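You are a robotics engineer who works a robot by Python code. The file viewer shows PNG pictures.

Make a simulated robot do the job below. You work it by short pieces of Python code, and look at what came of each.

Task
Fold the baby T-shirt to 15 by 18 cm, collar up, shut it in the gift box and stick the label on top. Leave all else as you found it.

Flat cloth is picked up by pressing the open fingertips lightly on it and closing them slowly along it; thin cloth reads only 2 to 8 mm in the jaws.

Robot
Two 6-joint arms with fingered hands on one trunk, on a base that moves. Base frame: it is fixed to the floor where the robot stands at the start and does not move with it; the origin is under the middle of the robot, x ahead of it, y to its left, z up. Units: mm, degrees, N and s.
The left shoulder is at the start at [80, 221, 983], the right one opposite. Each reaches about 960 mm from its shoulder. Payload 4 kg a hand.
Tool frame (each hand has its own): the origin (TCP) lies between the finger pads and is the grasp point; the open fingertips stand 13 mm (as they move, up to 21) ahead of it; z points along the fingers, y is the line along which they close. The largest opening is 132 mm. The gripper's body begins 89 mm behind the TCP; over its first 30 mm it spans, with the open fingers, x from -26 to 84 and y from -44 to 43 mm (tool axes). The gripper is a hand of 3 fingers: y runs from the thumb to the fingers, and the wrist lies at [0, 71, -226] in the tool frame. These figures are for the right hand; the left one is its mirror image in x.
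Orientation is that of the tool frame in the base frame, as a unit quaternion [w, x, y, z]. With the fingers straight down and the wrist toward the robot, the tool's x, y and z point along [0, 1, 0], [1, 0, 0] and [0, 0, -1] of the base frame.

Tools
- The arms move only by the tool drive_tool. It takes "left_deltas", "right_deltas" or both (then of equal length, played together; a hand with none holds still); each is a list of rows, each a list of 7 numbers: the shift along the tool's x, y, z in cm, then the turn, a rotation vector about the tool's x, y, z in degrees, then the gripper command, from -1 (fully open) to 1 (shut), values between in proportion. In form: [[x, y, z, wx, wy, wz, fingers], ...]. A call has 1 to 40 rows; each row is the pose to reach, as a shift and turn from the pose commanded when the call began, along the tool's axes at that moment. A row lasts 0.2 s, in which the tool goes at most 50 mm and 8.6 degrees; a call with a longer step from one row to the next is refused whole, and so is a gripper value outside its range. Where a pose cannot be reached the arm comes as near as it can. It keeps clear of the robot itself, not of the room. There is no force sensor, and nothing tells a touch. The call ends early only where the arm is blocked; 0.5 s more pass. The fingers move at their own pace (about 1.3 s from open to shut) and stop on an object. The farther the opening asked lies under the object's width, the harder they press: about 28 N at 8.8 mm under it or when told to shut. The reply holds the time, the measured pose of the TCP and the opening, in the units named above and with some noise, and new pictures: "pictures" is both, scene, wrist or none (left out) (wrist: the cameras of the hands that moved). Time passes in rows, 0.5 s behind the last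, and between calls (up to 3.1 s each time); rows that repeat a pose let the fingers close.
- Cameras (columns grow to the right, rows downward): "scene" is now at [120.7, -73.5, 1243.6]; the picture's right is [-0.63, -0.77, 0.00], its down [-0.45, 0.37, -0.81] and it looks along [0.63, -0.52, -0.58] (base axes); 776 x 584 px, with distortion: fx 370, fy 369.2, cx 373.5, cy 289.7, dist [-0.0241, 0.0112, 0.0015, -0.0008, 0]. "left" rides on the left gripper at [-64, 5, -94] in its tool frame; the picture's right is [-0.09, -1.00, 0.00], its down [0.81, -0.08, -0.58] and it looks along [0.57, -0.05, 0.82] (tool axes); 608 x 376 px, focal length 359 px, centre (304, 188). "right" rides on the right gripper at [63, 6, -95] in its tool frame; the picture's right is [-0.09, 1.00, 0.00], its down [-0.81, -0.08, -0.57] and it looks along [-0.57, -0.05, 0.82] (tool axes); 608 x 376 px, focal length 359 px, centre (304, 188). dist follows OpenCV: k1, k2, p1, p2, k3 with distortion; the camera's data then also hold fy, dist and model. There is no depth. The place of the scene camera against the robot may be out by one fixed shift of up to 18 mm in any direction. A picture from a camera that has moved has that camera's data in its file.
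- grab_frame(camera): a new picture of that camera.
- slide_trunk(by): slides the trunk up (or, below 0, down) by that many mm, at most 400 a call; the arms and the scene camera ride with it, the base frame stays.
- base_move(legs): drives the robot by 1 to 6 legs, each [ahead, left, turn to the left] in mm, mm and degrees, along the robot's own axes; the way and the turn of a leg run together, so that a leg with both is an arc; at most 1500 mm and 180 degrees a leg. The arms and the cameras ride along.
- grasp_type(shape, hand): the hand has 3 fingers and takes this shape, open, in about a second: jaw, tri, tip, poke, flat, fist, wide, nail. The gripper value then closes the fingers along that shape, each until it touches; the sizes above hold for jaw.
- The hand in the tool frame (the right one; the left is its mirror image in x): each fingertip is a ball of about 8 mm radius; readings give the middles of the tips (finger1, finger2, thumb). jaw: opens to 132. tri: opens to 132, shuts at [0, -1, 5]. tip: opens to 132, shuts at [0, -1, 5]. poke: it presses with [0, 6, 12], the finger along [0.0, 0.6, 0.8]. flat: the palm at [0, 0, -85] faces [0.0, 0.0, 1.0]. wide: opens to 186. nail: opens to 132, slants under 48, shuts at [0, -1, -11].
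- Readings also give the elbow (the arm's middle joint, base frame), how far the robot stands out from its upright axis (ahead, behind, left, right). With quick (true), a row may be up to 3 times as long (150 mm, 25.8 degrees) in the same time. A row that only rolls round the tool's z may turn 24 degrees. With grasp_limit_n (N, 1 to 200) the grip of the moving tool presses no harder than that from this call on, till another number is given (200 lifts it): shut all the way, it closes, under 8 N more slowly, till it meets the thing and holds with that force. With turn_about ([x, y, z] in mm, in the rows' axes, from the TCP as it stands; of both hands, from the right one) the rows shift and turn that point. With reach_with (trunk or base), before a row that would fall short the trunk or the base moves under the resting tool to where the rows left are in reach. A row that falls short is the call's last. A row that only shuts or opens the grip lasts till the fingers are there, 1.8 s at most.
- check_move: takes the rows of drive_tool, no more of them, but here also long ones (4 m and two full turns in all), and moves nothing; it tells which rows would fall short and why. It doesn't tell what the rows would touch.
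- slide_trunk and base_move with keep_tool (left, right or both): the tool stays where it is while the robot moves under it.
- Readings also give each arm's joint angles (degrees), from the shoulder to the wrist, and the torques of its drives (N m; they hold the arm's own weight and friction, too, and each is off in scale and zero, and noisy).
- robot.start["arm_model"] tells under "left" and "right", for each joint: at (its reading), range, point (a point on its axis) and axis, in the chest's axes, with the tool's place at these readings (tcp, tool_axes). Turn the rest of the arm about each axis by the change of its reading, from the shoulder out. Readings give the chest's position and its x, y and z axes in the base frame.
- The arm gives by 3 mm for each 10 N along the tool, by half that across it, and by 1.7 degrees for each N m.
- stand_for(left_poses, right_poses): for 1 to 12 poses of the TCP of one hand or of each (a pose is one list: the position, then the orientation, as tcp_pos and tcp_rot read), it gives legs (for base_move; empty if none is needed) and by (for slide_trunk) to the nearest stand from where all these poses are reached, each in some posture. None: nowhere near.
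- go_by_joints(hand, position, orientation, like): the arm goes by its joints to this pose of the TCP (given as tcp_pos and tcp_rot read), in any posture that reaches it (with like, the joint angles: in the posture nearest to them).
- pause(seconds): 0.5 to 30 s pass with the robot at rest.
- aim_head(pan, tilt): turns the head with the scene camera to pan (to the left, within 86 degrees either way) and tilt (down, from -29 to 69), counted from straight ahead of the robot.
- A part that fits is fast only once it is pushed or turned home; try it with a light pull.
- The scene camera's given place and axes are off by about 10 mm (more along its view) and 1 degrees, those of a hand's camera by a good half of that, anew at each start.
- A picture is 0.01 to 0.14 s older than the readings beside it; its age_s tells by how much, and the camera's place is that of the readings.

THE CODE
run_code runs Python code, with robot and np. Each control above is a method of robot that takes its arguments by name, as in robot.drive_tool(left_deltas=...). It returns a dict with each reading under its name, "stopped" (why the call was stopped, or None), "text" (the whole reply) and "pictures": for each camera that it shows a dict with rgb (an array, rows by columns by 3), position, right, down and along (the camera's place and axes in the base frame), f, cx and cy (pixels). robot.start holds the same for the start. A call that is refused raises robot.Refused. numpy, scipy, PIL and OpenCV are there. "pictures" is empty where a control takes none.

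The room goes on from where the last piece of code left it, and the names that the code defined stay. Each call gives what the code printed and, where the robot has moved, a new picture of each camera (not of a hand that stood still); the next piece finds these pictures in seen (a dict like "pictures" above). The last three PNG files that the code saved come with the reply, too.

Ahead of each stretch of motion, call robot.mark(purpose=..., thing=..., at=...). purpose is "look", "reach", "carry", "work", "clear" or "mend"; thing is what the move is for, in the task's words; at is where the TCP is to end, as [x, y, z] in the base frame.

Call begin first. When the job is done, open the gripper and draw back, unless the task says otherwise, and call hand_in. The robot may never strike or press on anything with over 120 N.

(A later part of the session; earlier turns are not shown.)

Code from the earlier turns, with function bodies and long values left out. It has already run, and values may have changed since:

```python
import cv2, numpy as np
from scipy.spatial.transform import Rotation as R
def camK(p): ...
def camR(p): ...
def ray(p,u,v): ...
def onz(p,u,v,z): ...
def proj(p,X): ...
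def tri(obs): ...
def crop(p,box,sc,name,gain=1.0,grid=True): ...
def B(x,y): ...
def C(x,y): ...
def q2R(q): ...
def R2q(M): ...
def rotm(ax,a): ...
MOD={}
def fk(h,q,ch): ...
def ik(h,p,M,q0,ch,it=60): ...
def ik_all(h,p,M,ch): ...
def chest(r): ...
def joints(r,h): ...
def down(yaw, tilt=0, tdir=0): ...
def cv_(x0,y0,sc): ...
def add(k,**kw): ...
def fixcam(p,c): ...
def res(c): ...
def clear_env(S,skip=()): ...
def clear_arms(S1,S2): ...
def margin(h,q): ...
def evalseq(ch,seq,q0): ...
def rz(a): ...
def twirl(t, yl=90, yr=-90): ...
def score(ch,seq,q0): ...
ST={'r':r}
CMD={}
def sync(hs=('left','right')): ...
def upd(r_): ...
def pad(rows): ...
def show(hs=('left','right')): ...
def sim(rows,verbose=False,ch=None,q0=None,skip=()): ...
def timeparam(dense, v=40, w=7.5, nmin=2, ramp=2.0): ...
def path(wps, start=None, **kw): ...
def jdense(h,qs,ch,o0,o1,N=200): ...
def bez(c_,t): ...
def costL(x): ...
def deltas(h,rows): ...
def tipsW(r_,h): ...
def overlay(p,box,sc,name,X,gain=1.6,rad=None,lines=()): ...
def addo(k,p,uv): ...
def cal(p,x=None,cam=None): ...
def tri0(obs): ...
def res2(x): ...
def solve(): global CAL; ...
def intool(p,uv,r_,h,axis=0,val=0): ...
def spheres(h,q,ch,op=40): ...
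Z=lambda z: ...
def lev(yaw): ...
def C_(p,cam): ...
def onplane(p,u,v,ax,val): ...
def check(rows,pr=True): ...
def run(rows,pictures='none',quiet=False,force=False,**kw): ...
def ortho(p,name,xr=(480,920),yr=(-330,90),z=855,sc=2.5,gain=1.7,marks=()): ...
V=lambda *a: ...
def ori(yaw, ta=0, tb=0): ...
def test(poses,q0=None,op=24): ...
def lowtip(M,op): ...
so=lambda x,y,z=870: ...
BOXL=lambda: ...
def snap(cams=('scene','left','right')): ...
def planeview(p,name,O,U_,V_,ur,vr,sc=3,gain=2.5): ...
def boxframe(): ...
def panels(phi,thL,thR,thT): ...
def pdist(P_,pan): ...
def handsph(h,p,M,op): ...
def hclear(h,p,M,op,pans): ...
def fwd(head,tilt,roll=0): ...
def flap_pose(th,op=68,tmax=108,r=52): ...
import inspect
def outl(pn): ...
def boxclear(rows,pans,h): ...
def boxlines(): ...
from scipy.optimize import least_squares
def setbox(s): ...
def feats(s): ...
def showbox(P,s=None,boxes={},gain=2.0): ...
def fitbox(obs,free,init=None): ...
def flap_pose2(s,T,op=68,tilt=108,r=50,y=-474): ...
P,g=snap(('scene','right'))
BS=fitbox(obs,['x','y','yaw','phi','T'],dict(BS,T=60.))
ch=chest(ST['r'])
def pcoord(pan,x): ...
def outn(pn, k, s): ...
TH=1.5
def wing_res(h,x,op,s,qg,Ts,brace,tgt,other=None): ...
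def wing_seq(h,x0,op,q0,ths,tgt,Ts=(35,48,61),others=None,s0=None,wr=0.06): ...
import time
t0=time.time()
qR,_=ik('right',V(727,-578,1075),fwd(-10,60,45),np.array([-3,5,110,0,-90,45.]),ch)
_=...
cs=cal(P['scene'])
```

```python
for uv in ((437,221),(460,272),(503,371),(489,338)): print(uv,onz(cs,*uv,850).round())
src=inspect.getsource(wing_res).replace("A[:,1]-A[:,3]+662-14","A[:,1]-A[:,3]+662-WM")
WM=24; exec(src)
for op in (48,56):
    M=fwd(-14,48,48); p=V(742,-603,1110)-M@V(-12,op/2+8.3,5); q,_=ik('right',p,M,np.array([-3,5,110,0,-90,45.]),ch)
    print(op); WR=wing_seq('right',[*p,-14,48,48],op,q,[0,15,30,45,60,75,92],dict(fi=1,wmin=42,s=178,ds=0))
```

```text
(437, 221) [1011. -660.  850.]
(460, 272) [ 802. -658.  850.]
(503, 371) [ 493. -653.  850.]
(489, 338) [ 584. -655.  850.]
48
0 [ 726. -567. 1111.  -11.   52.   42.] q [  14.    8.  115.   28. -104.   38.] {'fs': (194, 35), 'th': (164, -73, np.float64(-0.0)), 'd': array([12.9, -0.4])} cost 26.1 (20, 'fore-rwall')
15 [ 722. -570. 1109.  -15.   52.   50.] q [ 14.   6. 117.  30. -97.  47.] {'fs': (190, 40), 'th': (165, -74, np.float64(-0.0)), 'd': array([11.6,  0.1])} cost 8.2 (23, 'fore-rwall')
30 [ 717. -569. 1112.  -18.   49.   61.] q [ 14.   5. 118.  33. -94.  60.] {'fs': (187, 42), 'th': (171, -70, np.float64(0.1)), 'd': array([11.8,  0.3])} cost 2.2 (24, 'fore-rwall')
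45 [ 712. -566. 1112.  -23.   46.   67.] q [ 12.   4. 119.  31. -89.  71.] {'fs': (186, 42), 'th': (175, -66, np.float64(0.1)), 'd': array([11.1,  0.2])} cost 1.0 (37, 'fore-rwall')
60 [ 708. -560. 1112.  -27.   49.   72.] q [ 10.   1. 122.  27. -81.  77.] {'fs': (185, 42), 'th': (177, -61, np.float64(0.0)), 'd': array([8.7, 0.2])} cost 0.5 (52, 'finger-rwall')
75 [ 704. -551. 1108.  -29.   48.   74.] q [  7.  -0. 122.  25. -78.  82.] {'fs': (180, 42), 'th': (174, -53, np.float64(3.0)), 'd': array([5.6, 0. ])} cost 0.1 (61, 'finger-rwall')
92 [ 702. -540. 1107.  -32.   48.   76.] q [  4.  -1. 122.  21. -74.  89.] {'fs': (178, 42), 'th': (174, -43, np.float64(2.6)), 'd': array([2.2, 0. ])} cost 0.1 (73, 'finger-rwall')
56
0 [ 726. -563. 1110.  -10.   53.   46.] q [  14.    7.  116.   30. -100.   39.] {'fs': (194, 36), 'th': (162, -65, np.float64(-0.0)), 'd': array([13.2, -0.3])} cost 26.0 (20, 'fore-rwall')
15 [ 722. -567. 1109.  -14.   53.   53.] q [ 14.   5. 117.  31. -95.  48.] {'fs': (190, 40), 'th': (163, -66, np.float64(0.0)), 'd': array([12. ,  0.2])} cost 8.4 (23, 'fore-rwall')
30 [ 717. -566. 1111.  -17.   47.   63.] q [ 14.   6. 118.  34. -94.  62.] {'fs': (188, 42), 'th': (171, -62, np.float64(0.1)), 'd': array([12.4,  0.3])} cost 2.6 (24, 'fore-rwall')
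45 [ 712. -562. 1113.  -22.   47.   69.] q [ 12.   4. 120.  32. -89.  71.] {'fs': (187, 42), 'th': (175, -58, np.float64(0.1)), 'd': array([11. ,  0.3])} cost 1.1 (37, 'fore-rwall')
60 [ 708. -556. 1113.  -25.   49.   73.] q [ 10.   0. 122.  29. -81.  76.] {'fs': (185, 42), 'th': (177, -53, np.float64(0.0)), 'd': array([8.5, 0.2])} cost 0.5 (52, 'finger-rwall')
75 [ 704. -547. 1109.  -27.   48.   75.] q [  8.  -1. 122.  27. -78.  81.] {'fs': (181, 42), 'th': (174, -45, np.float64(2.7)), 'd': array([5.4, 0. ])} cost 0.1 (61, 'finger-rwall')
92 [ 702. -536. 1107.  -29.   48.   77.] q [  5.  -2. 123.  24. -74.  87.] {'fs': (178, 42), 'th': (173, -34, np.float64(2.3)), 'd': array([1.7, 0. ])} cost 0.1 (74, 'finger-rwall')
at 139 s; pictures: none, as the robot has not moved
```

```python
def wingL_res(x,op,s,qg,Ts,brace,other,sc=165):
    h='left'; p=x[:3]; M=fwd(*x[3:6]); k='wL'; pn=setbox(s); S,N=handsph(h,p,M,op); N=np.array(N); out=[]
    n=outn(pn,k,s); fs=np.array([nm[0]=='f' for nm in N]); tips=S[np.isin(N,['f1tip','f2tip']),:3]; d=(tips-pn[k][0])@n-8-TH
    dd=pdist(S[:,:3],pn[k])-S[:,3]-0.5; out.append(2*dd[fs].min()); out+=list(2*np.minimum(0,d))
    uw=np.array([pcoord(pn[k],t) for t in tips]); u,w=uw.mean(0)
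    out+=[0.6*(w-(55 if s['L']<50 else 50)),0.1*(u-sc)]
    th=S[N=='thtip',:3][0]; dl=-(th-pn['lid'][0])@outn(pn,'lid',s)-8-TH; ut,wt=pcoord(pn['lid'],th)
    out+=[brace*dl,2*min(0,dl),0.8*max(0,abs(wt)-79),0.1*(ut-u-8),0.03*(x[4]-84)]
    rest=~np.isin(N,['f1tip','f2tip','thtip'])
    for kk in('lid','wL'):
        m=rest&(~fs if kk=='wL' else True); out+=list(0.8*np.minimum(0,(pdist(S[:,:3],pn[kk])-S[:,3]-np.where(N=='th_0',0.5,4))[m]))
    for T in Ts:
        pf=setbox(dict(s,T=T))['flap']; out+=list(0.5*np.minimum(0,pdist(S[:,:3],pf)-S[:,3]-8))
    q,e=ik(h,p,M,qg,ch,it=25); A=spheres(h,q,ch,op); rg=MOD[h]['rng']
    out+=[0.5*max(0,e-0.3)]+list(0.5*np.minimum(0,np.minimum(q-rg[:,0],rg[:,1]-q)-6))+[0.3*min(0,abs(q[4])-18)]
    D=(np.linalg.norm(A[:,None,:3]-other[None,:,:3],axis=2)-A[:,None,3]-other[None,:,3]).min(1); out+=list(0.5*np.minimum(0,D-20))
    return np.array(out),q,dict(fs=(round(u),round(w)),th=(round(ut),round(wt),round(dl,1)),d=d.round(1),arms=round(D.min()))
def wingL_seq(x0,op,q0,ths,others,Ts=(35,48,61),s0=None,wr=0.05,sc=165):
    x=np.array(x0,float); qg=q0; res=[]
    for j,th in enumerate(ths):
        s=dict(s0 or BS,L=th,R=th); br=1.5 if th<=60 else 0.05; xp=x.copy()
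        f=lambda dx:np.r_[wingL_res(xp+dx,op,s,qg,Ts,br,others[j],sc)[0],0.01*dx[:3],(0.02 if j==0 else wr)*dx[3:]]
        r=least_squares(f,np.zeros(6),max_nfev=40,jac=lambda dx:np.array([(f(dx+0.2*e)-f(dx-0.2*e))/0.4 for e in np.eye(6)]).T); x=xp+r.x
        o,qg,info=wingL_res(x,op,s,qg,Ts,br,others[j],sc); A=spheres('left',qg,ch,op)
        print(th,x.round(),'q',qg.round(),info,'cost',round(float(r.cost),1),clear_env(A,('back','boxL','boxR'))); res.append((x.copy(),qg,A))
    return res
THS=[0,15,30,45,60,75,92]
M=fwd(-14,48,48); p=V(742,-603,1110)-M@V(-12,32.3,5); q,_=ik('right',p,M,np.array([-3,5,110,0,-90,45.]),ch)
WR=wing_seq('right',[*p,-14,48,48],48,q,THS,dict(fi=1,wmin=42,s=178,ds=0))
M=fwd(-22,84,-90); p=V(738,-356,1090); qL,e=ik('left',p,M,joints(ST['r'],'left'),ch); print(qL.round(),e,M[:,1].round(2))
WL=wingL_seq([*p,-22,84,-90],60,qL,THS,[w[2] for w in WR])
```

```text
0 [ 726. -567. 1111.  -11.   52.   42.] q [  14.    8.  115.   28. -104.   38.] {'fs': (194, 35), 'th': (164, -73, np.float64(-0.0)), 'd': array([12.9, -0.4])} cost 26.1 (20, 'fore-rwall')
15 [ 722. -570. 1109.  -15.   52.   50.] q [ 14.   6. 117.  30. -97.  47.] {'fs': (190, 40), 'th': (165, -74, np.float64(-0.0)), 'd': array([11.6,  0.1])} cost 8.2 (23, 'fore-rwall')
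30 [ 717. -569. 1112.  -18.   49.   61.] q [ 14.   5. 118.  33. -94.  60.] {'fs': (187, 42), 'th': (171, -70, np.float64(0.1)), 'd': array([11.8,  0.3])} cost 2.2 (24, 'fore-rwall')
45 [ 712. -566. 1112.  -23.   46.   67.] q [ 12.   4. 119.  31. -89.  71.] {'fs': (186, 42), 'th': (175, -66, np.float64(0.1)), 'd': array([11.1,  0.2])} cost 1.0 (37, 'fore-rwall')
60 [ 708. -560. 1112.  -27.   49.   72.] q [ 10.   1. 122.  27. -81.  77.] {'fs': (185, 42), 'th': (177, -61, np.float64(0.0)), 'd': array([8.7, 0.2])} cost 0.5 (52, 'finger-rwall')
75 [ 704. -551. 1108.  -29.   48.   74.] q [  7.  -0. 122.  25. -78.  82.] {'fs': (180, 42), 'th': (174, -53, np.float64(3.0)), 'd': array([5.6, 0. ])} cost 0.1 (61, 'finger-rwall')
92 [ 702. -540. 1107.  -32.   48.   76.] q [  4.  -1. 122.  21. -74.  89.] {'fs': (178, 42), 'th': (174, -43, np.float64(2.6)), 'd': array([2.2, 0. ])} cost 0.1 (73, 'finger-rwall')
[-24.   2.  92.  77. -39.  16.] 0.0001310773257497396 [0.4 0.9 0. ]
0 [ 737. -356. 1095.  -27.   84.  -94.] q [-21.   3.  91.  84. -45.  14.] {'fs': (165, 55), 'th': (173, 78, np.float64(-0.0)), 'd': array([13.9,  9.3]), 'arms': 102} cost 0.0 (140, 'hand-boxL')
15 [ 729. -355. 1095.  -15.   83.  -96.] q [-29.  -0.  95.  75. -26.  25.] {'fs': (165, 55), 'th': (173, 77, np.float64(0.0)), 'd': array([13.4,  8. ]), 'arms': 85} cost 0.2 (135, 'hand-boxL')
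30 [ 721. -358. 1095.   -4.   76.  -96.] q [-36.   0.  99.  23. -18.  81.] {'fs': (165, 55), 'th': (173, 74, np.float64(0.0)), 'd': array([14.2,  6.4]), 'arms': 66} cost 0.3 (146, 'hand-boxL')
45 [ 713. -363. 1095.    8.   76.  -97.] q [-44.   3.  95. -42. -18. 146.] {'fs': (165, 55), 'th': (174, 71, np.float64(0.0)), 'd': array([13. ,  5.5]), 'arms': 47} cost 0.2 (144, 'hand-boxL')
60 [ 709. -374. 1094.   15.   76.  -98.] q [-48.   6.  91. -62. -27. 166.] {'fs': (165, 50), 'th': (173, 61, np.float64(0.0)), 'd': array([11.6,  4.5]), 'arms': 26} cost 0.1 (148, 'hand-boxL')
75 [ 694. -390. 1090.   10.   80.  -96.] q [-49.   5.  90. -65. -23. 166.] {'fs': (163, 50), 'th': (169, 43, np.float64(17.6)), 'd': array([4.4, 0. ]), 'arms': 20} cost 0.5 (137, 'hand-boxL')
92 [ 689. -406. 1084.   10.   81.  -93.] q [-51.   6.  88. -68. -24. 166.] {'fs': (159, 50), 'th': (161, 27, np.float64(23.2)), 'd': array([1.8, 0. ]), 'arms': 20} cost 1.1 (131, 'hand-boxF')
at 139 s; pictures: none, as the robot has not moved
```

```python
wp=[]
for T,tl in ((50,99),(38,92)):
    p,M,o=flap_pose2(BS,T,tilt=tl,r=55,y=-478); print(T,p.round(1),hclear('right',p,M,o,setbox(dict(BS,T=T)))); wp.append((p,M,o))
rows=path({'right':wp},v=12,w=6); sim(rows)
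robot.mark(purpose='clear',thing='tuck flap of the gift box',at=wp[-1][0].round().tolist())
r=run(rows)
P,g=snap(('scene','right'))
showbox(P,dict(BS,T=38))
```

```text
50 [ 693.4 -478.  1141. ] {'lid': (16.9, 'thtip'), 'wL': (95.8, 'thtip'), 'wR': (79.3, 'thtip'), 'flap': (-0.2, 'f1_0'), 'wall': (129, 'brk')}
38 [ 698.9 -478.  1148.6] {'lid': (16.0, 'thtip'), 'wL': (95.5, 'thtip'), 'wR': (79.2, 'thtip'), 'flap': (-0.2, 'f1_0'), 'wall': (129, 'brk')}
n 5 {'err': (np.float64(0.0), 4, 'right'), 'arms': ((184, 'finger-cam'), 3), 'right': ((113, 'upper-rwall'), 0), 'right_m': (22.5, 4)} {'right': [-3.0, -14.0, 124.0, -2.0, -58.0, 3.0]}
right [ 699.1 -476.2 1149.1] off [0.2 1.8 0.5] ang 0.4 w 68.0 q [ -3.2 -14.2 124.8  -3.  -58.6   3.2] tq [-0.21, 6.16, 8.86, -0.18, 0.82, 0.01]
t 140.4 chest [116.6, -263.7, 1500.9] stopped None
at 140 s; pictures: scene, right, s.png, r.png
```

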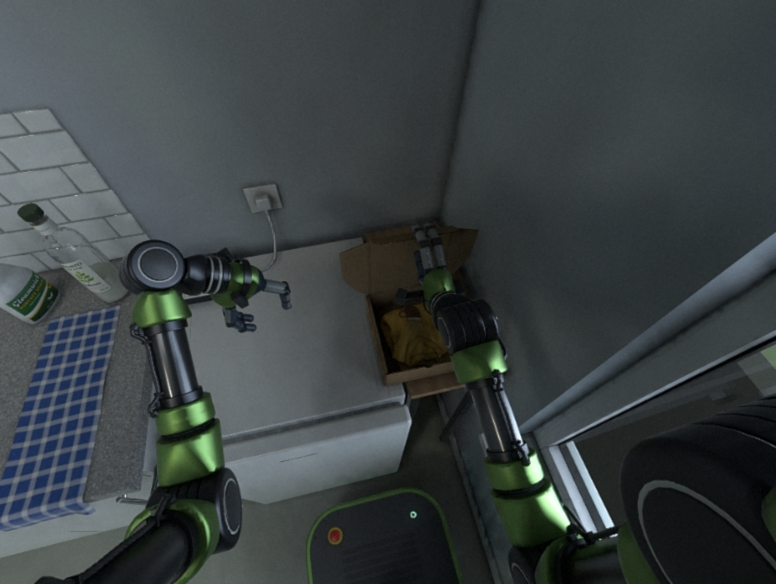

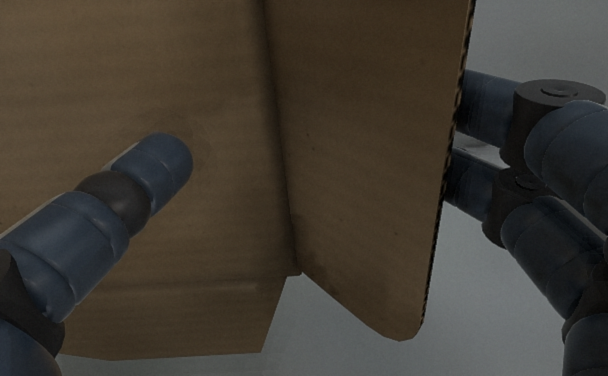

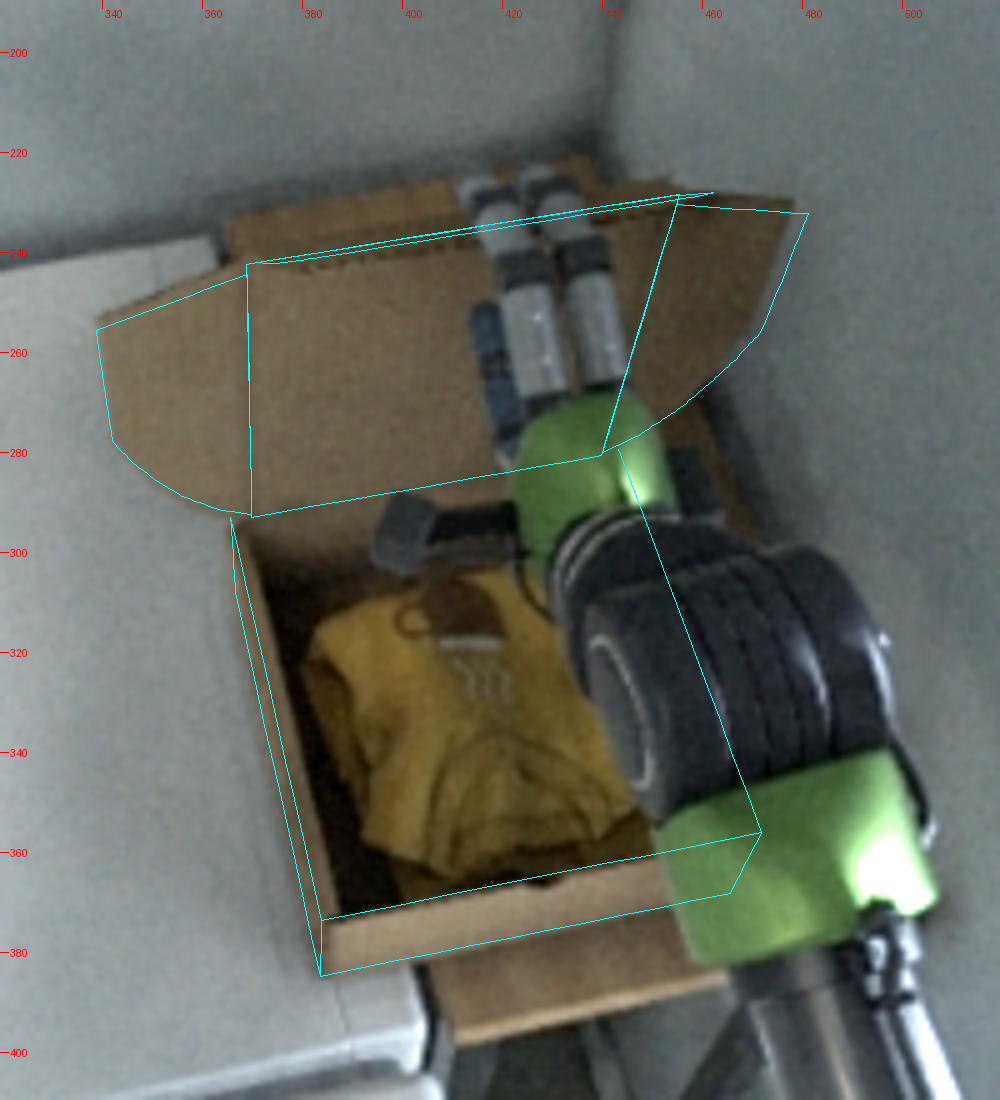

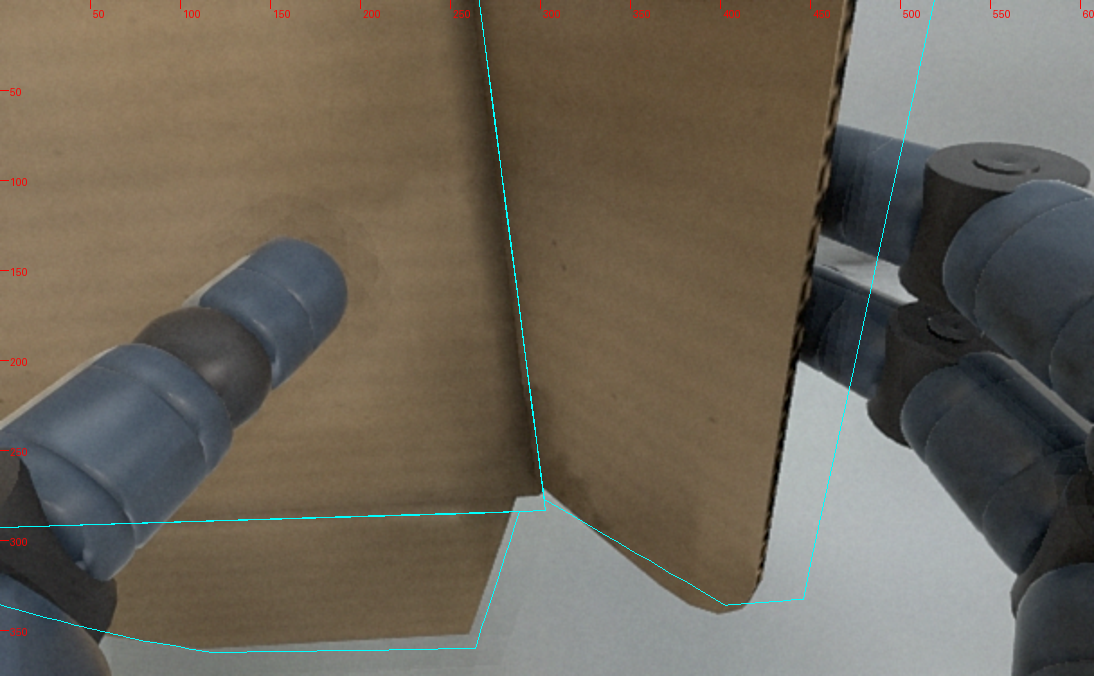

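```python
S_,R_=P['scene'],P['right']
obs=[(S_,'Lt',(338.6,252.8)),(S_,'Rt',(478.4,229)),(S_,'flb',(383.5,384.3)),(S_,'blt',(365.6,294)),
 (R_,'cr',(301,273)),(R_,('Tl','Tr'),(472,0)),(R_,('Tl','Tr'),(426,300)),(R_,('cl','cr'),(268,50)),(R_,'Rt',(261,352)),(S_,('Tl','Tr'),(395,241.8))]
BS=fitbox(obs,['x','y','yaw','phi','T'],dict(BS,T=50.))
print(hclear('right',*CMD['right'],68,setbox(BS)))
showbox(P)
```

```text
{'x': 743.0, 'y': -470.8, 'yaw': -2.3, 'phi': 88.1, 'L': 0.0, 'R': 0.0, 'T': 50.6} [-0.6  0.4  2.2  1.6 -0.2  0.8  0.  -1.3  1.  -0.7 -0.5 -0.4 -2.3  2.1 -1.1  0.7]
{'lid': (22.3, 'thtip'), 'wL': (97.5, 'thtip'), 'wR': (80.8, 'thtip'), 'flap': (7.7, 'f1_0'), 'wall': (129, 'brk')}
at 140 s; pictures: s.png, r.png
```

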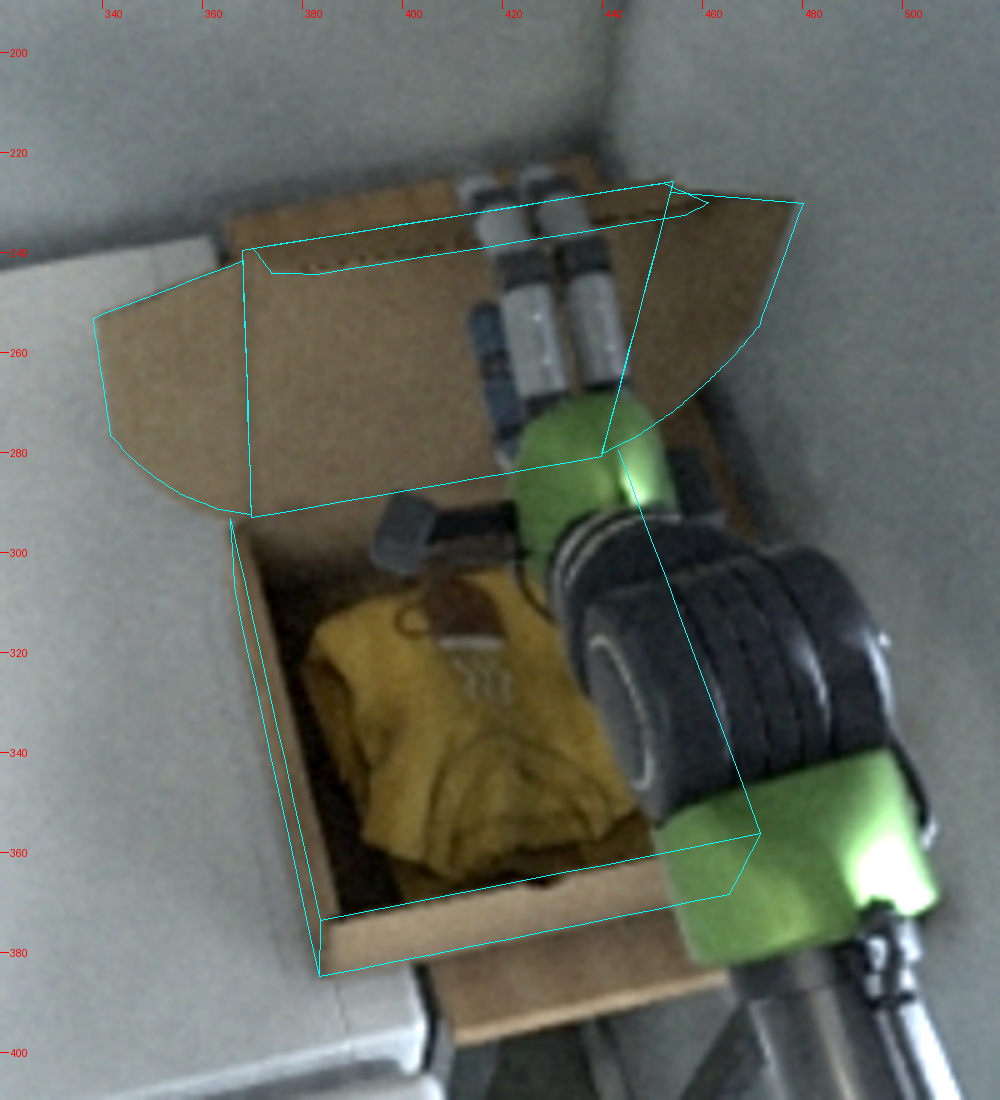

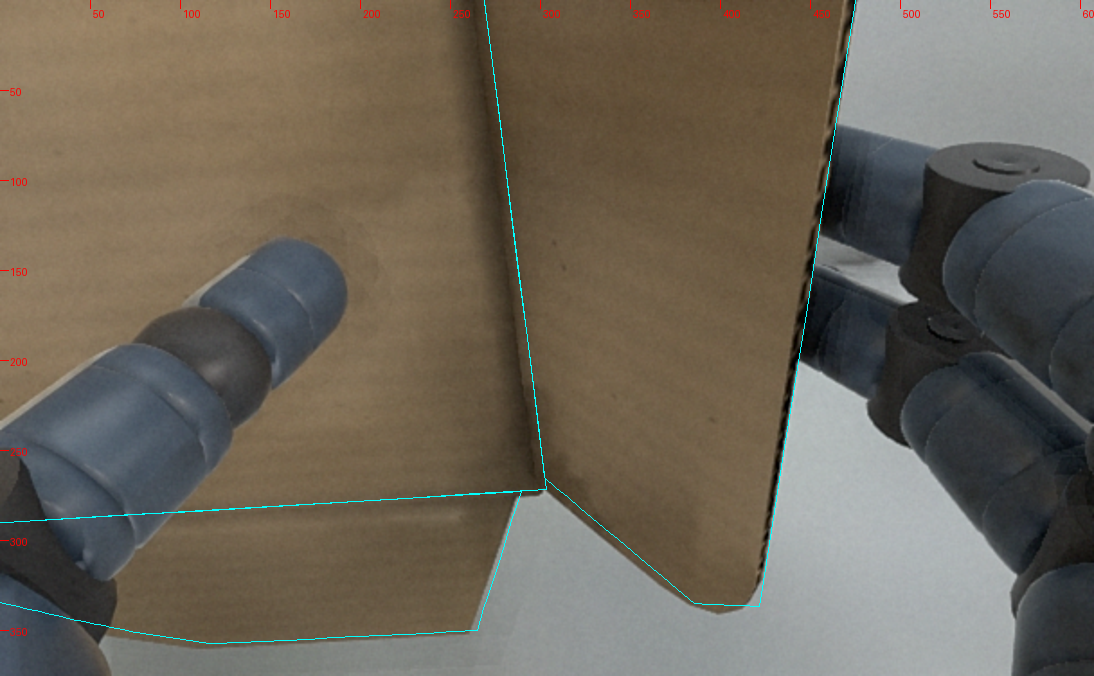

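```python
ch=chest(ST['r'])
def walld(S,s):
    setbox(s); o,B=boxframe(); L=(S[:,:3]-o)@B; best=np.full(len(S),1e9)
    for lo,hi in (((-217.5,93,-76),(2.5,103.5,0)),((-217.5,-103.5,-76),(2.5,-93,0)),((-217.5,-103,-76),(-214.5,103,0)),((0,-103,-76),(3,103,0)),((-200,-80,-76),(-15,80,-36))):
        best=np.minimum(best,np.linalg.norm(np.maximum(0,np.maximum(np.array(lo)-L,L-np.array(hi))),axis=1))
    return best-S[:,3]
def wallY(x): return -660+(1011-x)*0.0135-3
OPW={'left':56,'right':48}
def hres(h,q,s,brace,tg):
    op=OPW[h]; p,M,_,_=fk(h,q,ch); k='wR' if h=='right' else 'wL'; pn=setbox(s); S,N=handsph(h,p,M,op); N=np.array(N); out=[]
    n=outn(pn,k,s); fs=np.array([nm[0]=='f' for nm in N]); ti=np.isin(N,['f1tip','f2tip']); tips=S[ti,:3]; d=(tips-pn[k][0])@n-8-TH
    dd=pdist(S[:,:3],pn[k])-S[:,3]-0.5; uw=np.array([pcoord(pn[k],t) for t in tips]); i=tg['fi']; u,w=uw[i]
    if tg['edge']: out+=[2*dd[fs].min(),2*min(0,d[0]),2*min(0,d[1])]
    else: out+=[2*d[i],2*min(0,d[1-i]),0]
    out+=[tg['ww']*(w-tg['w']),tg['sw']*(u-tg['s']),0.8*max(0,u-(208-22*w/65-7))]
    th=S[N=='thtip',:3][0]; dl=-(th-pn['lid'][0])@outn(pn,'lid',s)-8-TH; ut,wt=pcoord(pn['lid'],th)
    out+=[brace*dl,2*min(0,dl-(0 if brace>0.5 else 2)),0.8*max(0,abs(wt)-77),0.03*brace*(ut-u-tg.get('ds',0))]
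    rest=~(ti|(N=='thtip')); mg=np.where(np.isin(N,['f1_0','f2_0','th_0']),0.5,4)
    for kk in('lid','wL','wR'):
        m=rest&(~fs if (kk==k and tg['edge']) else True); out+=list(0.8*np.minimum(0,pdist(S[:,:3],pn[kk])-S[:,3]-mg)*m)
    out+=list(0.5*np.minimum(0,pdist(S[:,:3],pn['flap'])-S[:,3]-7))+list(0.6*np.minimum(0,walld(S,s)-8))
    A=spheres(h,q,ch,op); rg=MOD[h]['rng']
    out+=list(0.5*np.minimum(0,np.minimum(q-rg[:,0],rg[:,1]-q)-6))+[0.3*min(0,abs(q[4])-26)]+list(0.5*np.minimum(0,A[:,1]-A[:,3]-wallY(A[:,0])-19))
    return np.array(out),A,f"f({u:.0f},{w:.0f}) d{d.round(0)} th({ut:.0f},{wt:.0f},{dl:.0f})"
def htr(M):
    z=M[:,2]; tl=np.degrees(np.arccos(-z[2])); hd=np.degrees(np.arctan2(z[1],z[0])); r=R.from_matrix(fwd(hd,tl).T@M).as_rotvec()[2]; return np.array([hd,tl,np.degrees(r)])
def both_seq(q0,states,wq=0.05,pr=True):
    q=np.array(q0,float); res=[]
    for j,(s,br,tl,tr) in enumerate(states):
        qp=q.copy()
        def f(dq,full=False):
            a,A,ia=hres('left',(qp+dq)[:6],s,br,tl); b,B,ib=hres('right',(qp+dq)[6:],s,br,tr)
            D=(np.linalg.norm(A[:,None,:3]-B[None,:,:3],axis=2)-A[:,None,3]-B[None,:,3]).min(1)
            if full: return ia,ib,D.min(),clear_env(A,('back','boxL','boxR','boxF')),clear_env(B,('back','boxL','boxR','boxF'))
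            return np.r_[a,b,0.5*np.minimum(0,D-18),(0.01 if j==0 else wq)*dq*np.array([2,2,2,1,1,1]*2)]
        r=least_squares(f,np.zeros(12),max_nfev=40,jac=lambda dx:np.array([(f(dx+0.05*e)-f(dx-0.05*e))/0.1 for e in np.eye(12)]).T); q=qp+r.x
        ia,ib,D,ca,cb=f(r.x,True); pl,Ml,_,_=fk('left',q[:6],ch); pr_,Mr,_,_=fk('right',q[6:],ch)
        if pr: print(f"phi{s['phi']:.0f} th{s['L']:.0f} c{r.cost:.0f} D{D:.0f}\n  L",pl.round(),htr(Ml).round(),q[:6].round(),ia,ca,'\n  R',pr_.round(),htr(Mr).round(),q[6:].round(),ib,cb)
        res.append(q.copy())
    return res
def mkstates(s0):
    st=[]
    for th in (0,15,30,45,60,72,84,96):
        tl=dict(fi=1,edge=th<40,w=55 if th<40 else (51 if th<50 else 47 if th<70 else 45),ww=0.6,s=176,sw=0.15,ds=5); tr=dict(fi=1,edge=False,w=45,ww=0.3 if th<40 else 0.6,s=178,sw=0.05 if th<50 else 0.2)
        st.append((dict(s0,L=th,R=th),1.5 if th<=60 else 0.03,tl,tr))
    for ph in (78,68,58,48,40,32):
        t=dict(fi=1,edge=False,w=45,ww=0.6,s=177,sw=0.5); st.append((dict(s0,L=96,R=96,phi=ph),0.0,t,t))
    return st
M=fwd(-15,60,-80); p=V(738,-358,1095); qL,e=ik('left',p,M,np.array([-21,3,91,40,-60,40.]),ch); print(qL.round(),e,(M@V(12,0,0)).round())
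t0=time.time(); QS=both_seq(np.r_[qL,WR[0][1]],mkstates(BS)); print(time.time()-t0)
```

```text
[-27.   8. 102.  34. -59.  66.] 0.027394684592958504 [ -5.   4. -10.]
phi88 th0 c18 D101
  L [ 744. -359. 1114.] [-23.  56. -81.] [-23.  12. 102.  41. -71.  63.] f(179,54) d[18.  7.] th(180,78,-0) (215, 'hand-boxL') 
  R [ 732. -566. 1108.] [-11.  52.  40.] [  14.    9.  114.   26. -103.   35.] f(192,35) d[12.  0.] th(160,-74,0) (22, 'fore-rwall')
phi88 th15 c7 D91
  L [ 736. -357. 1114.] [-16.  54. -90.] [-26.  10. 105.  36. -61.  78.] f(176,54) d[18.  6.] th(186,77,0) (215, 'hand-boxL') 
  R [ 727. -572. 1108.] [-15.  52.  49.] [ 14.   7. 116.  29. -98.  46.] f(189,41) d[11.  0.] th(163,-76,0) (23, 'fore-rwall')
phi88 th30 c4 D74
  L [ 728. -358. 1117.] [ -7.  55. -96.] [-31.   8. 106.  22. -51.  96.] f(176,55) d[18.  4.] th(191,76,0) (214, 'hand-boxL') 
  R [ 722. -572. 1111.] [-19.  49.  61.] [ 14.   6. 117.  32. -93.  61.] f(187,44) d[12.  0.] th(171,-73,0) (24, 'fore-rwall')
phi88 th45 c5 D45
  L [ 722. -370. 1120.] [  8.  48. -88.] [-38.  14. 104.   2. -60. 116.] f(184,51) d[13.  0.] th(190,65,0) (217, 'finger-rwall') 
  R [ 717. -568. 1116.] [-20.  45.  74.] [ 14.   5. 118.  35. -89.  74.] f(185,45) d[12.  0.] th(180,-68,0) (25, 'fore-rwall')
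phi88 th60 c2 D21
  L [ 719. -380. 1114.] [ 20.  43. -79.] [-41.  20.  98.  -5. -68. 124.] f(182,47) d[11.  0.] th(180,56,0) (202, 'finger-rwall') 
  R [ 713. -562. 1113.] [-26.  43.  77.] [ 11.   4. 120.  30. -85.  84.] f(182,45) d[11.  0.] th(179,-63,0) (45, 'fore-rwall')
phi88 th72 c0 D18
  L [ 714. -388. 1112.] [ 12.  42. -88.] [-40.  18. 100.  -0. -64. 125.] f(176,45) d[9. 0.] th(182,47,5) (198, 'finger-rwall') 
  R [ 703. -552. 1104.] [-27.  46.  65.] [  9.   2. 121.  27. -88.  75.] f(177,45) d[3. 0.] th(165,-53,14) (57, 'finger-rwall')
phi88 th84 c2 D16
  L [ 710. -395. 1112.] [  6.  40. -96.] [-39.  16. 102.   4. -61. 126.] f(174,45) d[7. 0.] th(185,39,10) (193, 'finger-rwall') 
  R [ 699. -543. 1101.] [-23.  46.  68.] [  9.   1. 121.  30. -87.  74.] f(173,46) d[-0.  0.] th(164,-44,20) (60, 'fore-rwall')
phi88 th96 c9 D16
  L [ 707. -403. 1114.] [   0.   43. -104.] [-40.  14. 103.   4. -54. 127.] f(172,45) d[5. 0.] th(191,31,11) (189, 'finger-rwall') 
  R [ 696. -535. 1098.] [-16.  50.  81.] [ 11.  -4. 122.  38. -77.  72.] f(165,46) d[-1.  1.] th(166,-35,21) (51, 'fore-rwall')
phi78 th96 c66 D17
  L [ 681. -402. 1101.] [ -15.   15. -117.] [-33.  23.  97.  24. -78. 135.] f(177,46) d[4. 0.] th(182,31,8) (193, 'finger-rwall') 
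  R [ 669. -534. 1098.] [-19.  46.  81.] [ 11.  -6. 126.  35. -80.  79.] f(177,46) d[-0.  0.] th(174,-36,16) (57, 'fore-rwall')
phi68 th96 c46 D65
  L [ 666. -391. 1062.] [-159.   42.   73.] [-22.  40.  56.  45. -86. 166.] f(177,47) d[13.  0.] th(139,47,1) (161, 'cam-back') 
  R [ 643. -533. 1082.] [-19.  49.  84.] [ 12. -13. 128.  38. -72.  74.] f(177,45) d[-0.  0.] th(172,-36,15) (60, 'fore-rwall')
phi58 th96 c82 D68
  L [ 645. -389. 1042.] [-148.   50.   82.] [-19.  34.  59.  55. -82. 166.] f(177,45) d[11. -0.] th(135,48,2) (125, 'cam-back') 
  R [ 618. -532. 1062.] [-17.  34.  84.] [ 15.  -9. 127.  39. -89.  82.] f(179,46) d[0. 0.] th(170,-35,19) (41, 'fore-rwall')
phi48 th96 c72 D77
  L [ 624. -392. 1025.] [-143.   50.   99.] [-19.  29.  62.  65. -81. 152.] f(177,45) d[ 7. -0.] th(145,41,2) (105, 'cam-back') 
  R [ 620. -556. 1025.] [-168.   11.  -19.] [ 13.  10. 107.  23. -97. 144.] f(178,46) d[19.  0.] th(128,-73,1) (23, 'fore-rwall')
phi40 th96 c62 D83
  L [ 609. -394. 1009.] [-140.   48.  109.] [-19.  26.  64.  69. -81. 142.] f(177,45) d[ 5. -0.] th(150,38,2) (94, 'cam-boxL') 
  R [ 609. -558. 1007.] [-165.    7.  -12.] [ 14.   4. 111.  22. -89. 144.] f(178,44) d[20. -0.] th(125,-77,1) (24, 'fore-rwall')
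phi32 th96 c63 D83
  L [ 598. -394.  989.] [-136.   45.  119.] [-19.  23.  66.  71. -80. 133.] f(177,45) d[ 3. -0.] th(154,37,2) (82, 'cam-boxL') 
  R [ 600. -558.  988.] [-103.    2.   50.] [ 15.  -2. 113.  24. -81. 140.] f(178,43) d[20. -0.] th(124,-77,2) (24, 'fore-rwall')
26.31835174560547
at 140 s; pictures: none, as the robot has not moved
```

```python
def both_seq(q0,states,wq=0.05,pr=True,DM=20):
    q=np.array(q0,float); res=[]; sp=None
    for j,(s,br,tl,tr) in enumerate(states):
        qp=q.copy(); qi=q.copy()
        if sp is not None:
            for h,sl,k in(('left',slice(0,6),'wL'),('right',slice(6,12),'wR')):
                p,M,_,_=fk(h,q[sl],ch); a=setbox(sp)[k]; b=setbox(s)[k]; Fa=np.c_[a[1],a[2],np.cross(a[1],a[2])]; Fb=np.c_[b[1],b[2],np.cross(b[1],b[2])]
                if s['phi']!=sp['phi'] and s['L']==sp['L']: p2=b[0]+Fb@Fa.T@(p-a[0]); M2=Fb@Fa.T@M
                else:
                    t=p+M@V(0,OPW[h]/2+8.3,5); p2=p+(b[0]+Fb@Fa.T@(t-a[0])-t); M2=M
                qi[sl],e=ik(h,p2,M2,q[sl],ch)
        def f(x,full=False):
            a,A,ia=hres('left',x[:6],s,br[0],tl); b,B,ib=hres('right',x[6:],s,br[1],tr)
            D=(np.linalg.norm(A[:,None,:3]-B[None,:,:3],axis=2)-A[:,None,3]-B[None,:,3]).min(1)
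            if full: return ia,ib,D.min(),clear_env(A,('back','boxL','boxR','boxF')),clear_env(B,('back','boxL','boxR','boxF'))
            ex=[]
            for h,sl,t in(('left',slice(0,6),tl),('right',slice(6,12),tr)):
                if 'htr' in t: ex+=list(t.get('hw',0.05)*np.degrees(R.from_matrix(t['htr'].T@fk(h,x[sl],ch)[1]).as_rotvec()))
            return np.r_[a,b,0.5*np.minimum(0,D-DM),(0.01 if j==0 else wq)*(x-qp)*np.array([2,2,2,1,1,1]*2),ex]
        g_=lambda dx:f(qi+dx)
        r=least_squares(g_,np.zeros(12),max_nfev=40,jac=lambda dx:np.array([(g_(dx+0.05*e)-g_(dx-0.05*e))/0.1 for e in np.eye(12)]).T); q=qi+r.x; sp=s
        ia,ib,D,ca,cb=f(q,True); pl,Ml,_,_=fk('left',q[:6],ch); pr_,Mr,_,_=fk('right',q[6:],ch)
        if pr: print(f"phi{s['phi']:.0f} th{s['L']:.0f} c{r.cost:.0f} D{D:.0f}\n  L",pl.round(),htr(Ml).round(),q[:6].round(),ia,ca,'\n  R',pr_.round(),htr(Mr).round(),q[6:].round(),ib,cb)
        res.append(q.copy())
    return res
def mkstates(s0):
    st=[]
    for th,bl,br,hl,w in ((0,1.5,1.5,(-23,58,-84),55),(15,1.5,1.5,(-15,57,-88),55),(30,1.5,1.5,(-6,56,-90),54),(45,.1,1.5,(-4,56,-90),50),(60,0,1.5,(-10,56,-88),46),(72,0,.2,(-17,56,-86),45),(84,0,0,(-24,56,-84),45),(96,0,0,(-30,56,-82),45)):
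        tl=dict(fi=1,edge=th<40,w=w,ww=0.6,s=176,sw=0.15,ds=5,htr=fwd(*hl),hw=0.1); tr=dict(fi=1,edge=False,w=45,ww=0.3 if th<40 else 0.6,s=178,sw=0.05 if th<50 else 0.2)
        st.append((dict(s0,L=th,R=th),(bl,br),tl,tr))
    for ph in (78,68,58,48,40,32):
        t=dict(fi=1,edge=False,w=45,ww=0.6,s=177,sw=0.5); st.append((dict(s0,L=96,R=96,phi=ph),(0,0),t,t))
    return st
STS=mkstates(BS); QS=both_seq(QS[0],STS)
```

```text
phi88 th0 c18 D101
  L [ 744. -359. 1114.] [-23.  56. -82.] [-23.  13. 102.  42. -71.  63.] f(179,54) d[19.  7.] th(181,78,-0) (216, 'hand-boxL') 
  R [ 732. -566. 1108.] [-10.  52.  40.] [  14.    8.  114.   27. -103.   35.] f(193,35) d[12.  0.] th(160,-74,0) (22, 'fore-rwall')
phi88 th15 c7 D92
  L [ 736. -357. 1115.] [-16.  55. -91.] [-26.   9. 105.  36. -60.  78.] f(176,54) d[18.  6.] th(187,77,0) (213, 'hand-boxL') 
  R [ 727. -572. 1108.] [-15.  52.  49.] [ 14.   7. 116.  29. -98.  46.] f(189,41) d[11.  0.] th(163,-76,0) (23, 'fore-rwall')
phi88 th30 c4 D71
  L [ 729. -359. 1115.] [ -6.  54. -93.] [-32.   9. 106.  21. -53.  96.] f(176,54) d[18.  5.] th(189,74,0) (214, 'hand-boxL') 
  R [ 722. -572. 1111.] [-19.  48.  61.] [ 14.   6. 117.  32. -94.  61.] f(187,45) d[12.  0.] th(171,-73,0) (24, 'fore-rwall')
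phi88 th45 c3 D54
  L [ 716. -370. 1123.] [ -5.  51. -94.] [-34.  10. 108.  18. -57. 103.] f(184,50) d[12.  0.] th(197,63,11) (224, 'finger-rwall') 
  R [ 717. -568. 1116.] [-20.  45.  74.] [ 14.   5. 119.  35. -89.  74.] f(186,45) d[12.  0.] th(180,-68,0) (25, 'fore-rwall')
phi88 th60 c1 D45
  L [ 705. -382. 1112.] [ -7.  54. -88.] [-35.   8. 107.  19. -56.  95.] f(176,46) d[ 5. -0.] th(183,51,26) (210, 'hand-boxL') 
  R [ 713. -562. 1113.] [-26.  43.  77.] [ 11.   4. 120.  30. -85.  84.] f(182,45) d[11.  0.] th(179,-63,0) (45, 'fore-rwall')
phi88 th72 c1 D39
  L [ 697. -390. 1110.] [ -8.  55. -85.] [-37.   8. 107.  19. -57.  91.] f(176,45) d[ 1. -0.] th(180,43,35) (206, 'hand-boxL') 
  R [ 709. -555. 1111.] [-28.  42.  79.] [ 10.   3. 120.  28. -82.  88.] f(179,45) d[9. 0.] th(177,-57,2) (53, 'finger-rwall')
phi88 th84 c2 D23
  L [ 694. -398. 1113.] [-10.  56. -90.] [-37.   7. 107.  20. -52.  93.] f(176,45) d[-0.  0.] th(186,34,37) (200, 'finger-rwall') 
  R [ 706. -546. 1110.] [-27.  42.  79.] [  9.   3. 121.  29. -83.  89.] f(178,45) d[5. 0.] th(177,-48,7) (61, 'finger-rwall')
phi88 th96 c6 D19
  L [ 691. -406. 1113.] [-11.  62. -95.] [-39.   4. 106.  21. -40.  92.] f(172,46) d[-0.  0.] th(189,26,39) (193, 'hand-boxL') 
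  R [ 706. -538. 1110.] [-27.  42.  85.] [  7.   2. 122.  28. -78.  94.] f(176,45) d[4. 0.] th(179,-40,4) (69, 'finger-rwall')
phi78 th96 c3 D18
  L [ 658. -404. 1104.] [-11.  73. -94.] [-43.  -3. 106.  17. -25.  87.] f(176,46) d[-0.  0.] th(193,26,39) (160, 'hand-boxL') 
  R [ 674. -537. 1102.] [-24.  51.  90.] [  8. -10. 126.  32. -63.  85.] f(176,45) d[4. 0.] th(179,-41,4) (71, 'finger-rwall')
phi68 th96 c6 D18
  L [ 629. -403. 1086.] [-13.  74. -93.] [-45.  -7. 107.  21. -22.  82.] f(176,46) d[-1.  1.] th(193,27,40) (141, 'hand-boxF') 
  R [ 645. -536. 1087.] [-21.  59.  94.] [ 10. -20. 126.  42. -49.  70.] f(176,45) d[4. 0.] th(179,-40,4) (72, 'finger-rwall')
phi58 th96 c12 D17
  L [ 602. -400. 1066.] [-18.  73. -94.] [-45. -11. 107.  39. -21.  65.] f(176,46) d[-1.  1.] th(198,29,41) (125, 'hand-boxF') 
  R [ 618. -535. 1067.] [-17.  66.  97.] [ 15. -26. 123.  63. -44.  46.] f(175,45) d[4. 0.] th(178,-39,7) (66, 'fore-rwall')
phi48 th96 c11 D18
  L [ 577. -396. 1045.] [-28.  79. -99.] [-41. -14. 102.  87. -26.  16.] f(177,46) d[-0.  0.] th(211,33,40) (103, 'hand-boxL') 
  R [ 595. -533. 1043.] [-16.  76.  98.] [ 18. -30. 115.  88. -42.  13.] f(176,45) d[3. 0.] th(178,-39,8) (65, 'fore-rwall')
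phi40 th96 c2 D19
  L [ 561. -393. 1023.] [-33.  83. -99.] [-38. -15.  96. 104. -34.  -5.] f(177,45) d[-0.  0.] th(217,36,39) (85, 'hand-boxF') 
  R [ 579. -531. 1019.] [-12.  79.  93.] [ 23. -31. 110.  91. -51.   0.] f(177,45) d[0. 0.] th(176,-35,16) (54, 'fore-rwall')
phi32 th96 c3 D19
  L [ 550. -393.  996.] [-32.  90. -95.] [-40. -14.  87. 120. -37. -30.] f(177,45) d[-0.  0.] th(217,36,39) (65, 'hand-boxF') 
  R [ 568. -530.  995.] [-12.  87.  94.] [ 25. -30. 100. 104. -56. -19.] f(177,45) d[-0.  0.] th(176,-35,16) (54, 'fore-rwall')
at 140 s; pictures: none, as the robot has not moved
```

```python
def mkstates(s0):
    st=[]
    for th,bl,br,hl,w in ((0,1.5,1.5,(-23,58,-84),55),(15,1.5,1.5,(-15,57,-88),55),(30,1.5,1.5,(-6,56,-90),54),(45,.1,1.5,(-6,57,-90),50),(60,0,1.5,(-15,58,-88),46),(72,0,.2,(-26,60,-88),45),(84,0,0,(-36,62,-88),45),(96,0,0,(-45,64,-88),45)):
        tl=dict(fi=1,edge=th<40,w=w,ww=0.6,s=176,sw=0.15,ds=5,htr=fwd(*hl),hw=0.25); tr=dict(fi=1,edge=False,w=45,ww=0.3 if th<40 else 0.6,s=178,sw=0.05 if th<50 else 0.2)
        st.append((dict(s0,L=th,R=th),(bl,br),tl,tr))
    for ph in (78,68,58,48,40,32):
        t=dict(fi=1,edge=False,w=45,ww=0.6,s=177,sw=0.5); st.append((dict(s0,L=96,R=96,phi=ph),(0,0),dict(t,htr=fwd(-50,66+(78-ph)*0.2,-88),hw=0.25),t))
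    return st
STS=mkstates(BS); QS=both_seq(QS[0],STS)
```

```text
phi88 th0 c18 D102
  L [ 744. -359. 1114.] [-24.  56. -83.] [-23.  13. 102.  43. -71.  64.] f(179,54) d[19.  7.] th(182,78,-0) (217, 'hand-boxL') 
  R [ 732. -566. 1108.] [-10.  52.  40.] [  14.    8.  114.   27. -103.   35.] f(193,35) d[12.  0.] th(160,-74,0) (22, 'fore-rwall')
phi88 th15 c7 D91
  L [ 736. -357. 1114.] [-16.  56. -90.] [-27.   9. 105.  36. -59.  77.] f(176,54) d[18.  6.] th(186,77,0) (212, 'hand-boxL') 
  R [ 727. -572. 1108.] [-15.  52.  49.] [ 14.   7. 116.  29. -98.  46.] f(189,41) d[11.  0.] th(163,-76,0) (23, 'fore-rwall')
phi88 th30 c4 D69
  L [ 729. -360. 1114.] [ -5.  55. -91.] [-33.   8. 106.  19. -52.  95.] f(176,54) d[17.  5.] th(186,74,0) (209, 'hand-boxL') 
  R [ 722. -572. 1111.] [-18.  51.  61.] [ 14.   5. 118.  32. -92.  59.] f(187,44) d[11.  0.] th(170,-73,0) (25, 'fore-rwall')
phi88 th45 c4 D54
  L [ 713. -371. 1122.] [ -5.  55. -90.] [-35.   8. 108.  17. -54.  97.] f(184,50) d[10.  0.] th(194,62,15) (217, 'hand-boxL') 
  R [ 716. -568. 1117.] [-19.  49.  75.] [ 15.   3. 119.  36. -85.  70.] f(186,45) d[11.  0.] th(182,-68,0) (25, 'fore-rwall')
phi88 th60 c1 D54
  L [ 700. -381. 1112.] [-13.  57. -87.] [-33.   6. 108.  27. -55.  83.] f(176,46) d[ 4. -0.] th(184,52,35) (203, 'hand-boxL') 
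  R [ 712. -562. 1116.] [-23.  46.  82.] [ 13.   2. 121.  34. -80.  82.] f(183,45) d[11.  0.] th(184,-63,0) (39, 'fore-rwall')
phi88 th72 c5 D43
  L [ 693. -389. 1112.] [-14.  59. -85.] [-35.   6. 108.  26. -55.  81.] f(177,45) d[-0.  0.] th(182,44,42) (200, 'hand-boxL') 
  R [ 708. -555. 1112.] [-23.  45.  83.] [ 11.   1. 121.  33. -79.  84.] f(178,45) d[8. 0.] th(181,-55,4) (47, 'fore-rwall')
phi88 th84 c11 D35
  L [ 686. -394. 1117.] [-23.  63. -95.] [-32.   3. 108.  42. -50.  70.] f(177,45) d[-0.  1.] th(194,38,51) (196, 'hand-boxL') 
  R [ 704. -546. 1112.] [-22.  45.  83.] [ 11.   0. 122.  33. -79.  84.] f(178,45) d[5. 0.] th(180,-47,9) (53, 'fore-rwall')
phi88 th96 c15 D35
  L [ 674. -396. 1121.] [ -40.   73. -101.] [-23.   1. 103.  74. -59.  39.] f(177,45) d[-1.  1.] th(203,40,72) (182, 'hand-boxL') 
  R [ 702. -536. 1112.] [-20.  44.  85.] [ 10.   0. 122.  34. -80.  85.] f(178,45) d[1. 0.] th(181,-37,12) (57, 'fore-rwall')
phi78 th96 c13 D46
  L [ 639. -391. 1108.] [ -48.   79. -100.] [-21.  -2. 101.  84. -66.  25.] f(177,45) d[-1.  1.] th(210,47,77) (163, 'hand-boxL') 
  R [ 672. -535. 1098.] [-21.  43.  82.] [ 10.  -4. 125.  34. -81.  83.] f(177,45) d[0. 0.] th(174,-36,13) (59, 'fore-rwall')
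phi68 th96 c13 D44
  L [ 611. -388. 1091.] [-49.  82. -99.] [-21.  -6. 100.  88. -67.  16.] f(177,45) d[-1.  1.] th(216,48,73) (142, 'hand-boxF') 
  R [ 643. -533. 1083.] [-19.  50.  84.] [ 12. -14. 128.  38. -70.  73.] f(177,45) d[-0.  0.] th(172,-36,14) (61, 'fore-rwall')
phi58 th96 c13 D42
  L [ 586. -387. 1068.] [-50.  85. -97.] [-22.  -9.  97.  91. -66.   6.] f(177,45) d[-1.  1.] th(221,49,69) (117, 'hand-boxF') 
  R [ 617. -532. 1063.] [-18.  59.  87.] [ 14. -23. 126.  47. -56.  57.] f(177,45) d[-0.  0.] th(172,-36,15) (65, 'fore-rwall')
phi48 th96 c12 D38
  L [ 566. -386. 1044.] [-49.  85. -98.] [-24. -11.  96.  94. -65.   3.] f(177,45) d[-1.  1.] th(227,49,59) (103, 'hand-boxF') 
  R [ 595. -531. 1039.] [-16.  68.  89.] [ 16. -30. 121.  65. -46.  33.] f(177,46) d[-0.  0.] th(172,-36,15) (67, 'fore-rwall')
phi40 th96 c11 D37
  L [ 554. -385. 1022.] [-50.  86. -98.] [-25. -12.  92.  97. -64.  -3.] f(177,45) d[-1.  1.] th(230,49,52) (91, 'hand-boxF') 
  R [ 580. -531. 1018.] [-15.  75.  91.] [ 19. -32. 113.  84. -45.   9.] f(177,46) d[-0.  0.] th(172,-36,16) (64, 'fore-rwall')
phi32 th96 c11 D36
  L [ 543. -385.  996.] [-49.  89. -96.] [-26. -11.  85. 101. -65. -14.] f(177,45) d[-0.  0.] th(231,50,48) (76, 'hand-boxF') 
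  R [ 569. -530.  995.] [-15.  83.  93.] [ 21. -31. 103. 103. -48. -15.] f(177,46) d[-0.  0.] th(172,-36,16) (62, 'hand-boxF')
at 140 s; pictures: none, as the robot has not moved
```

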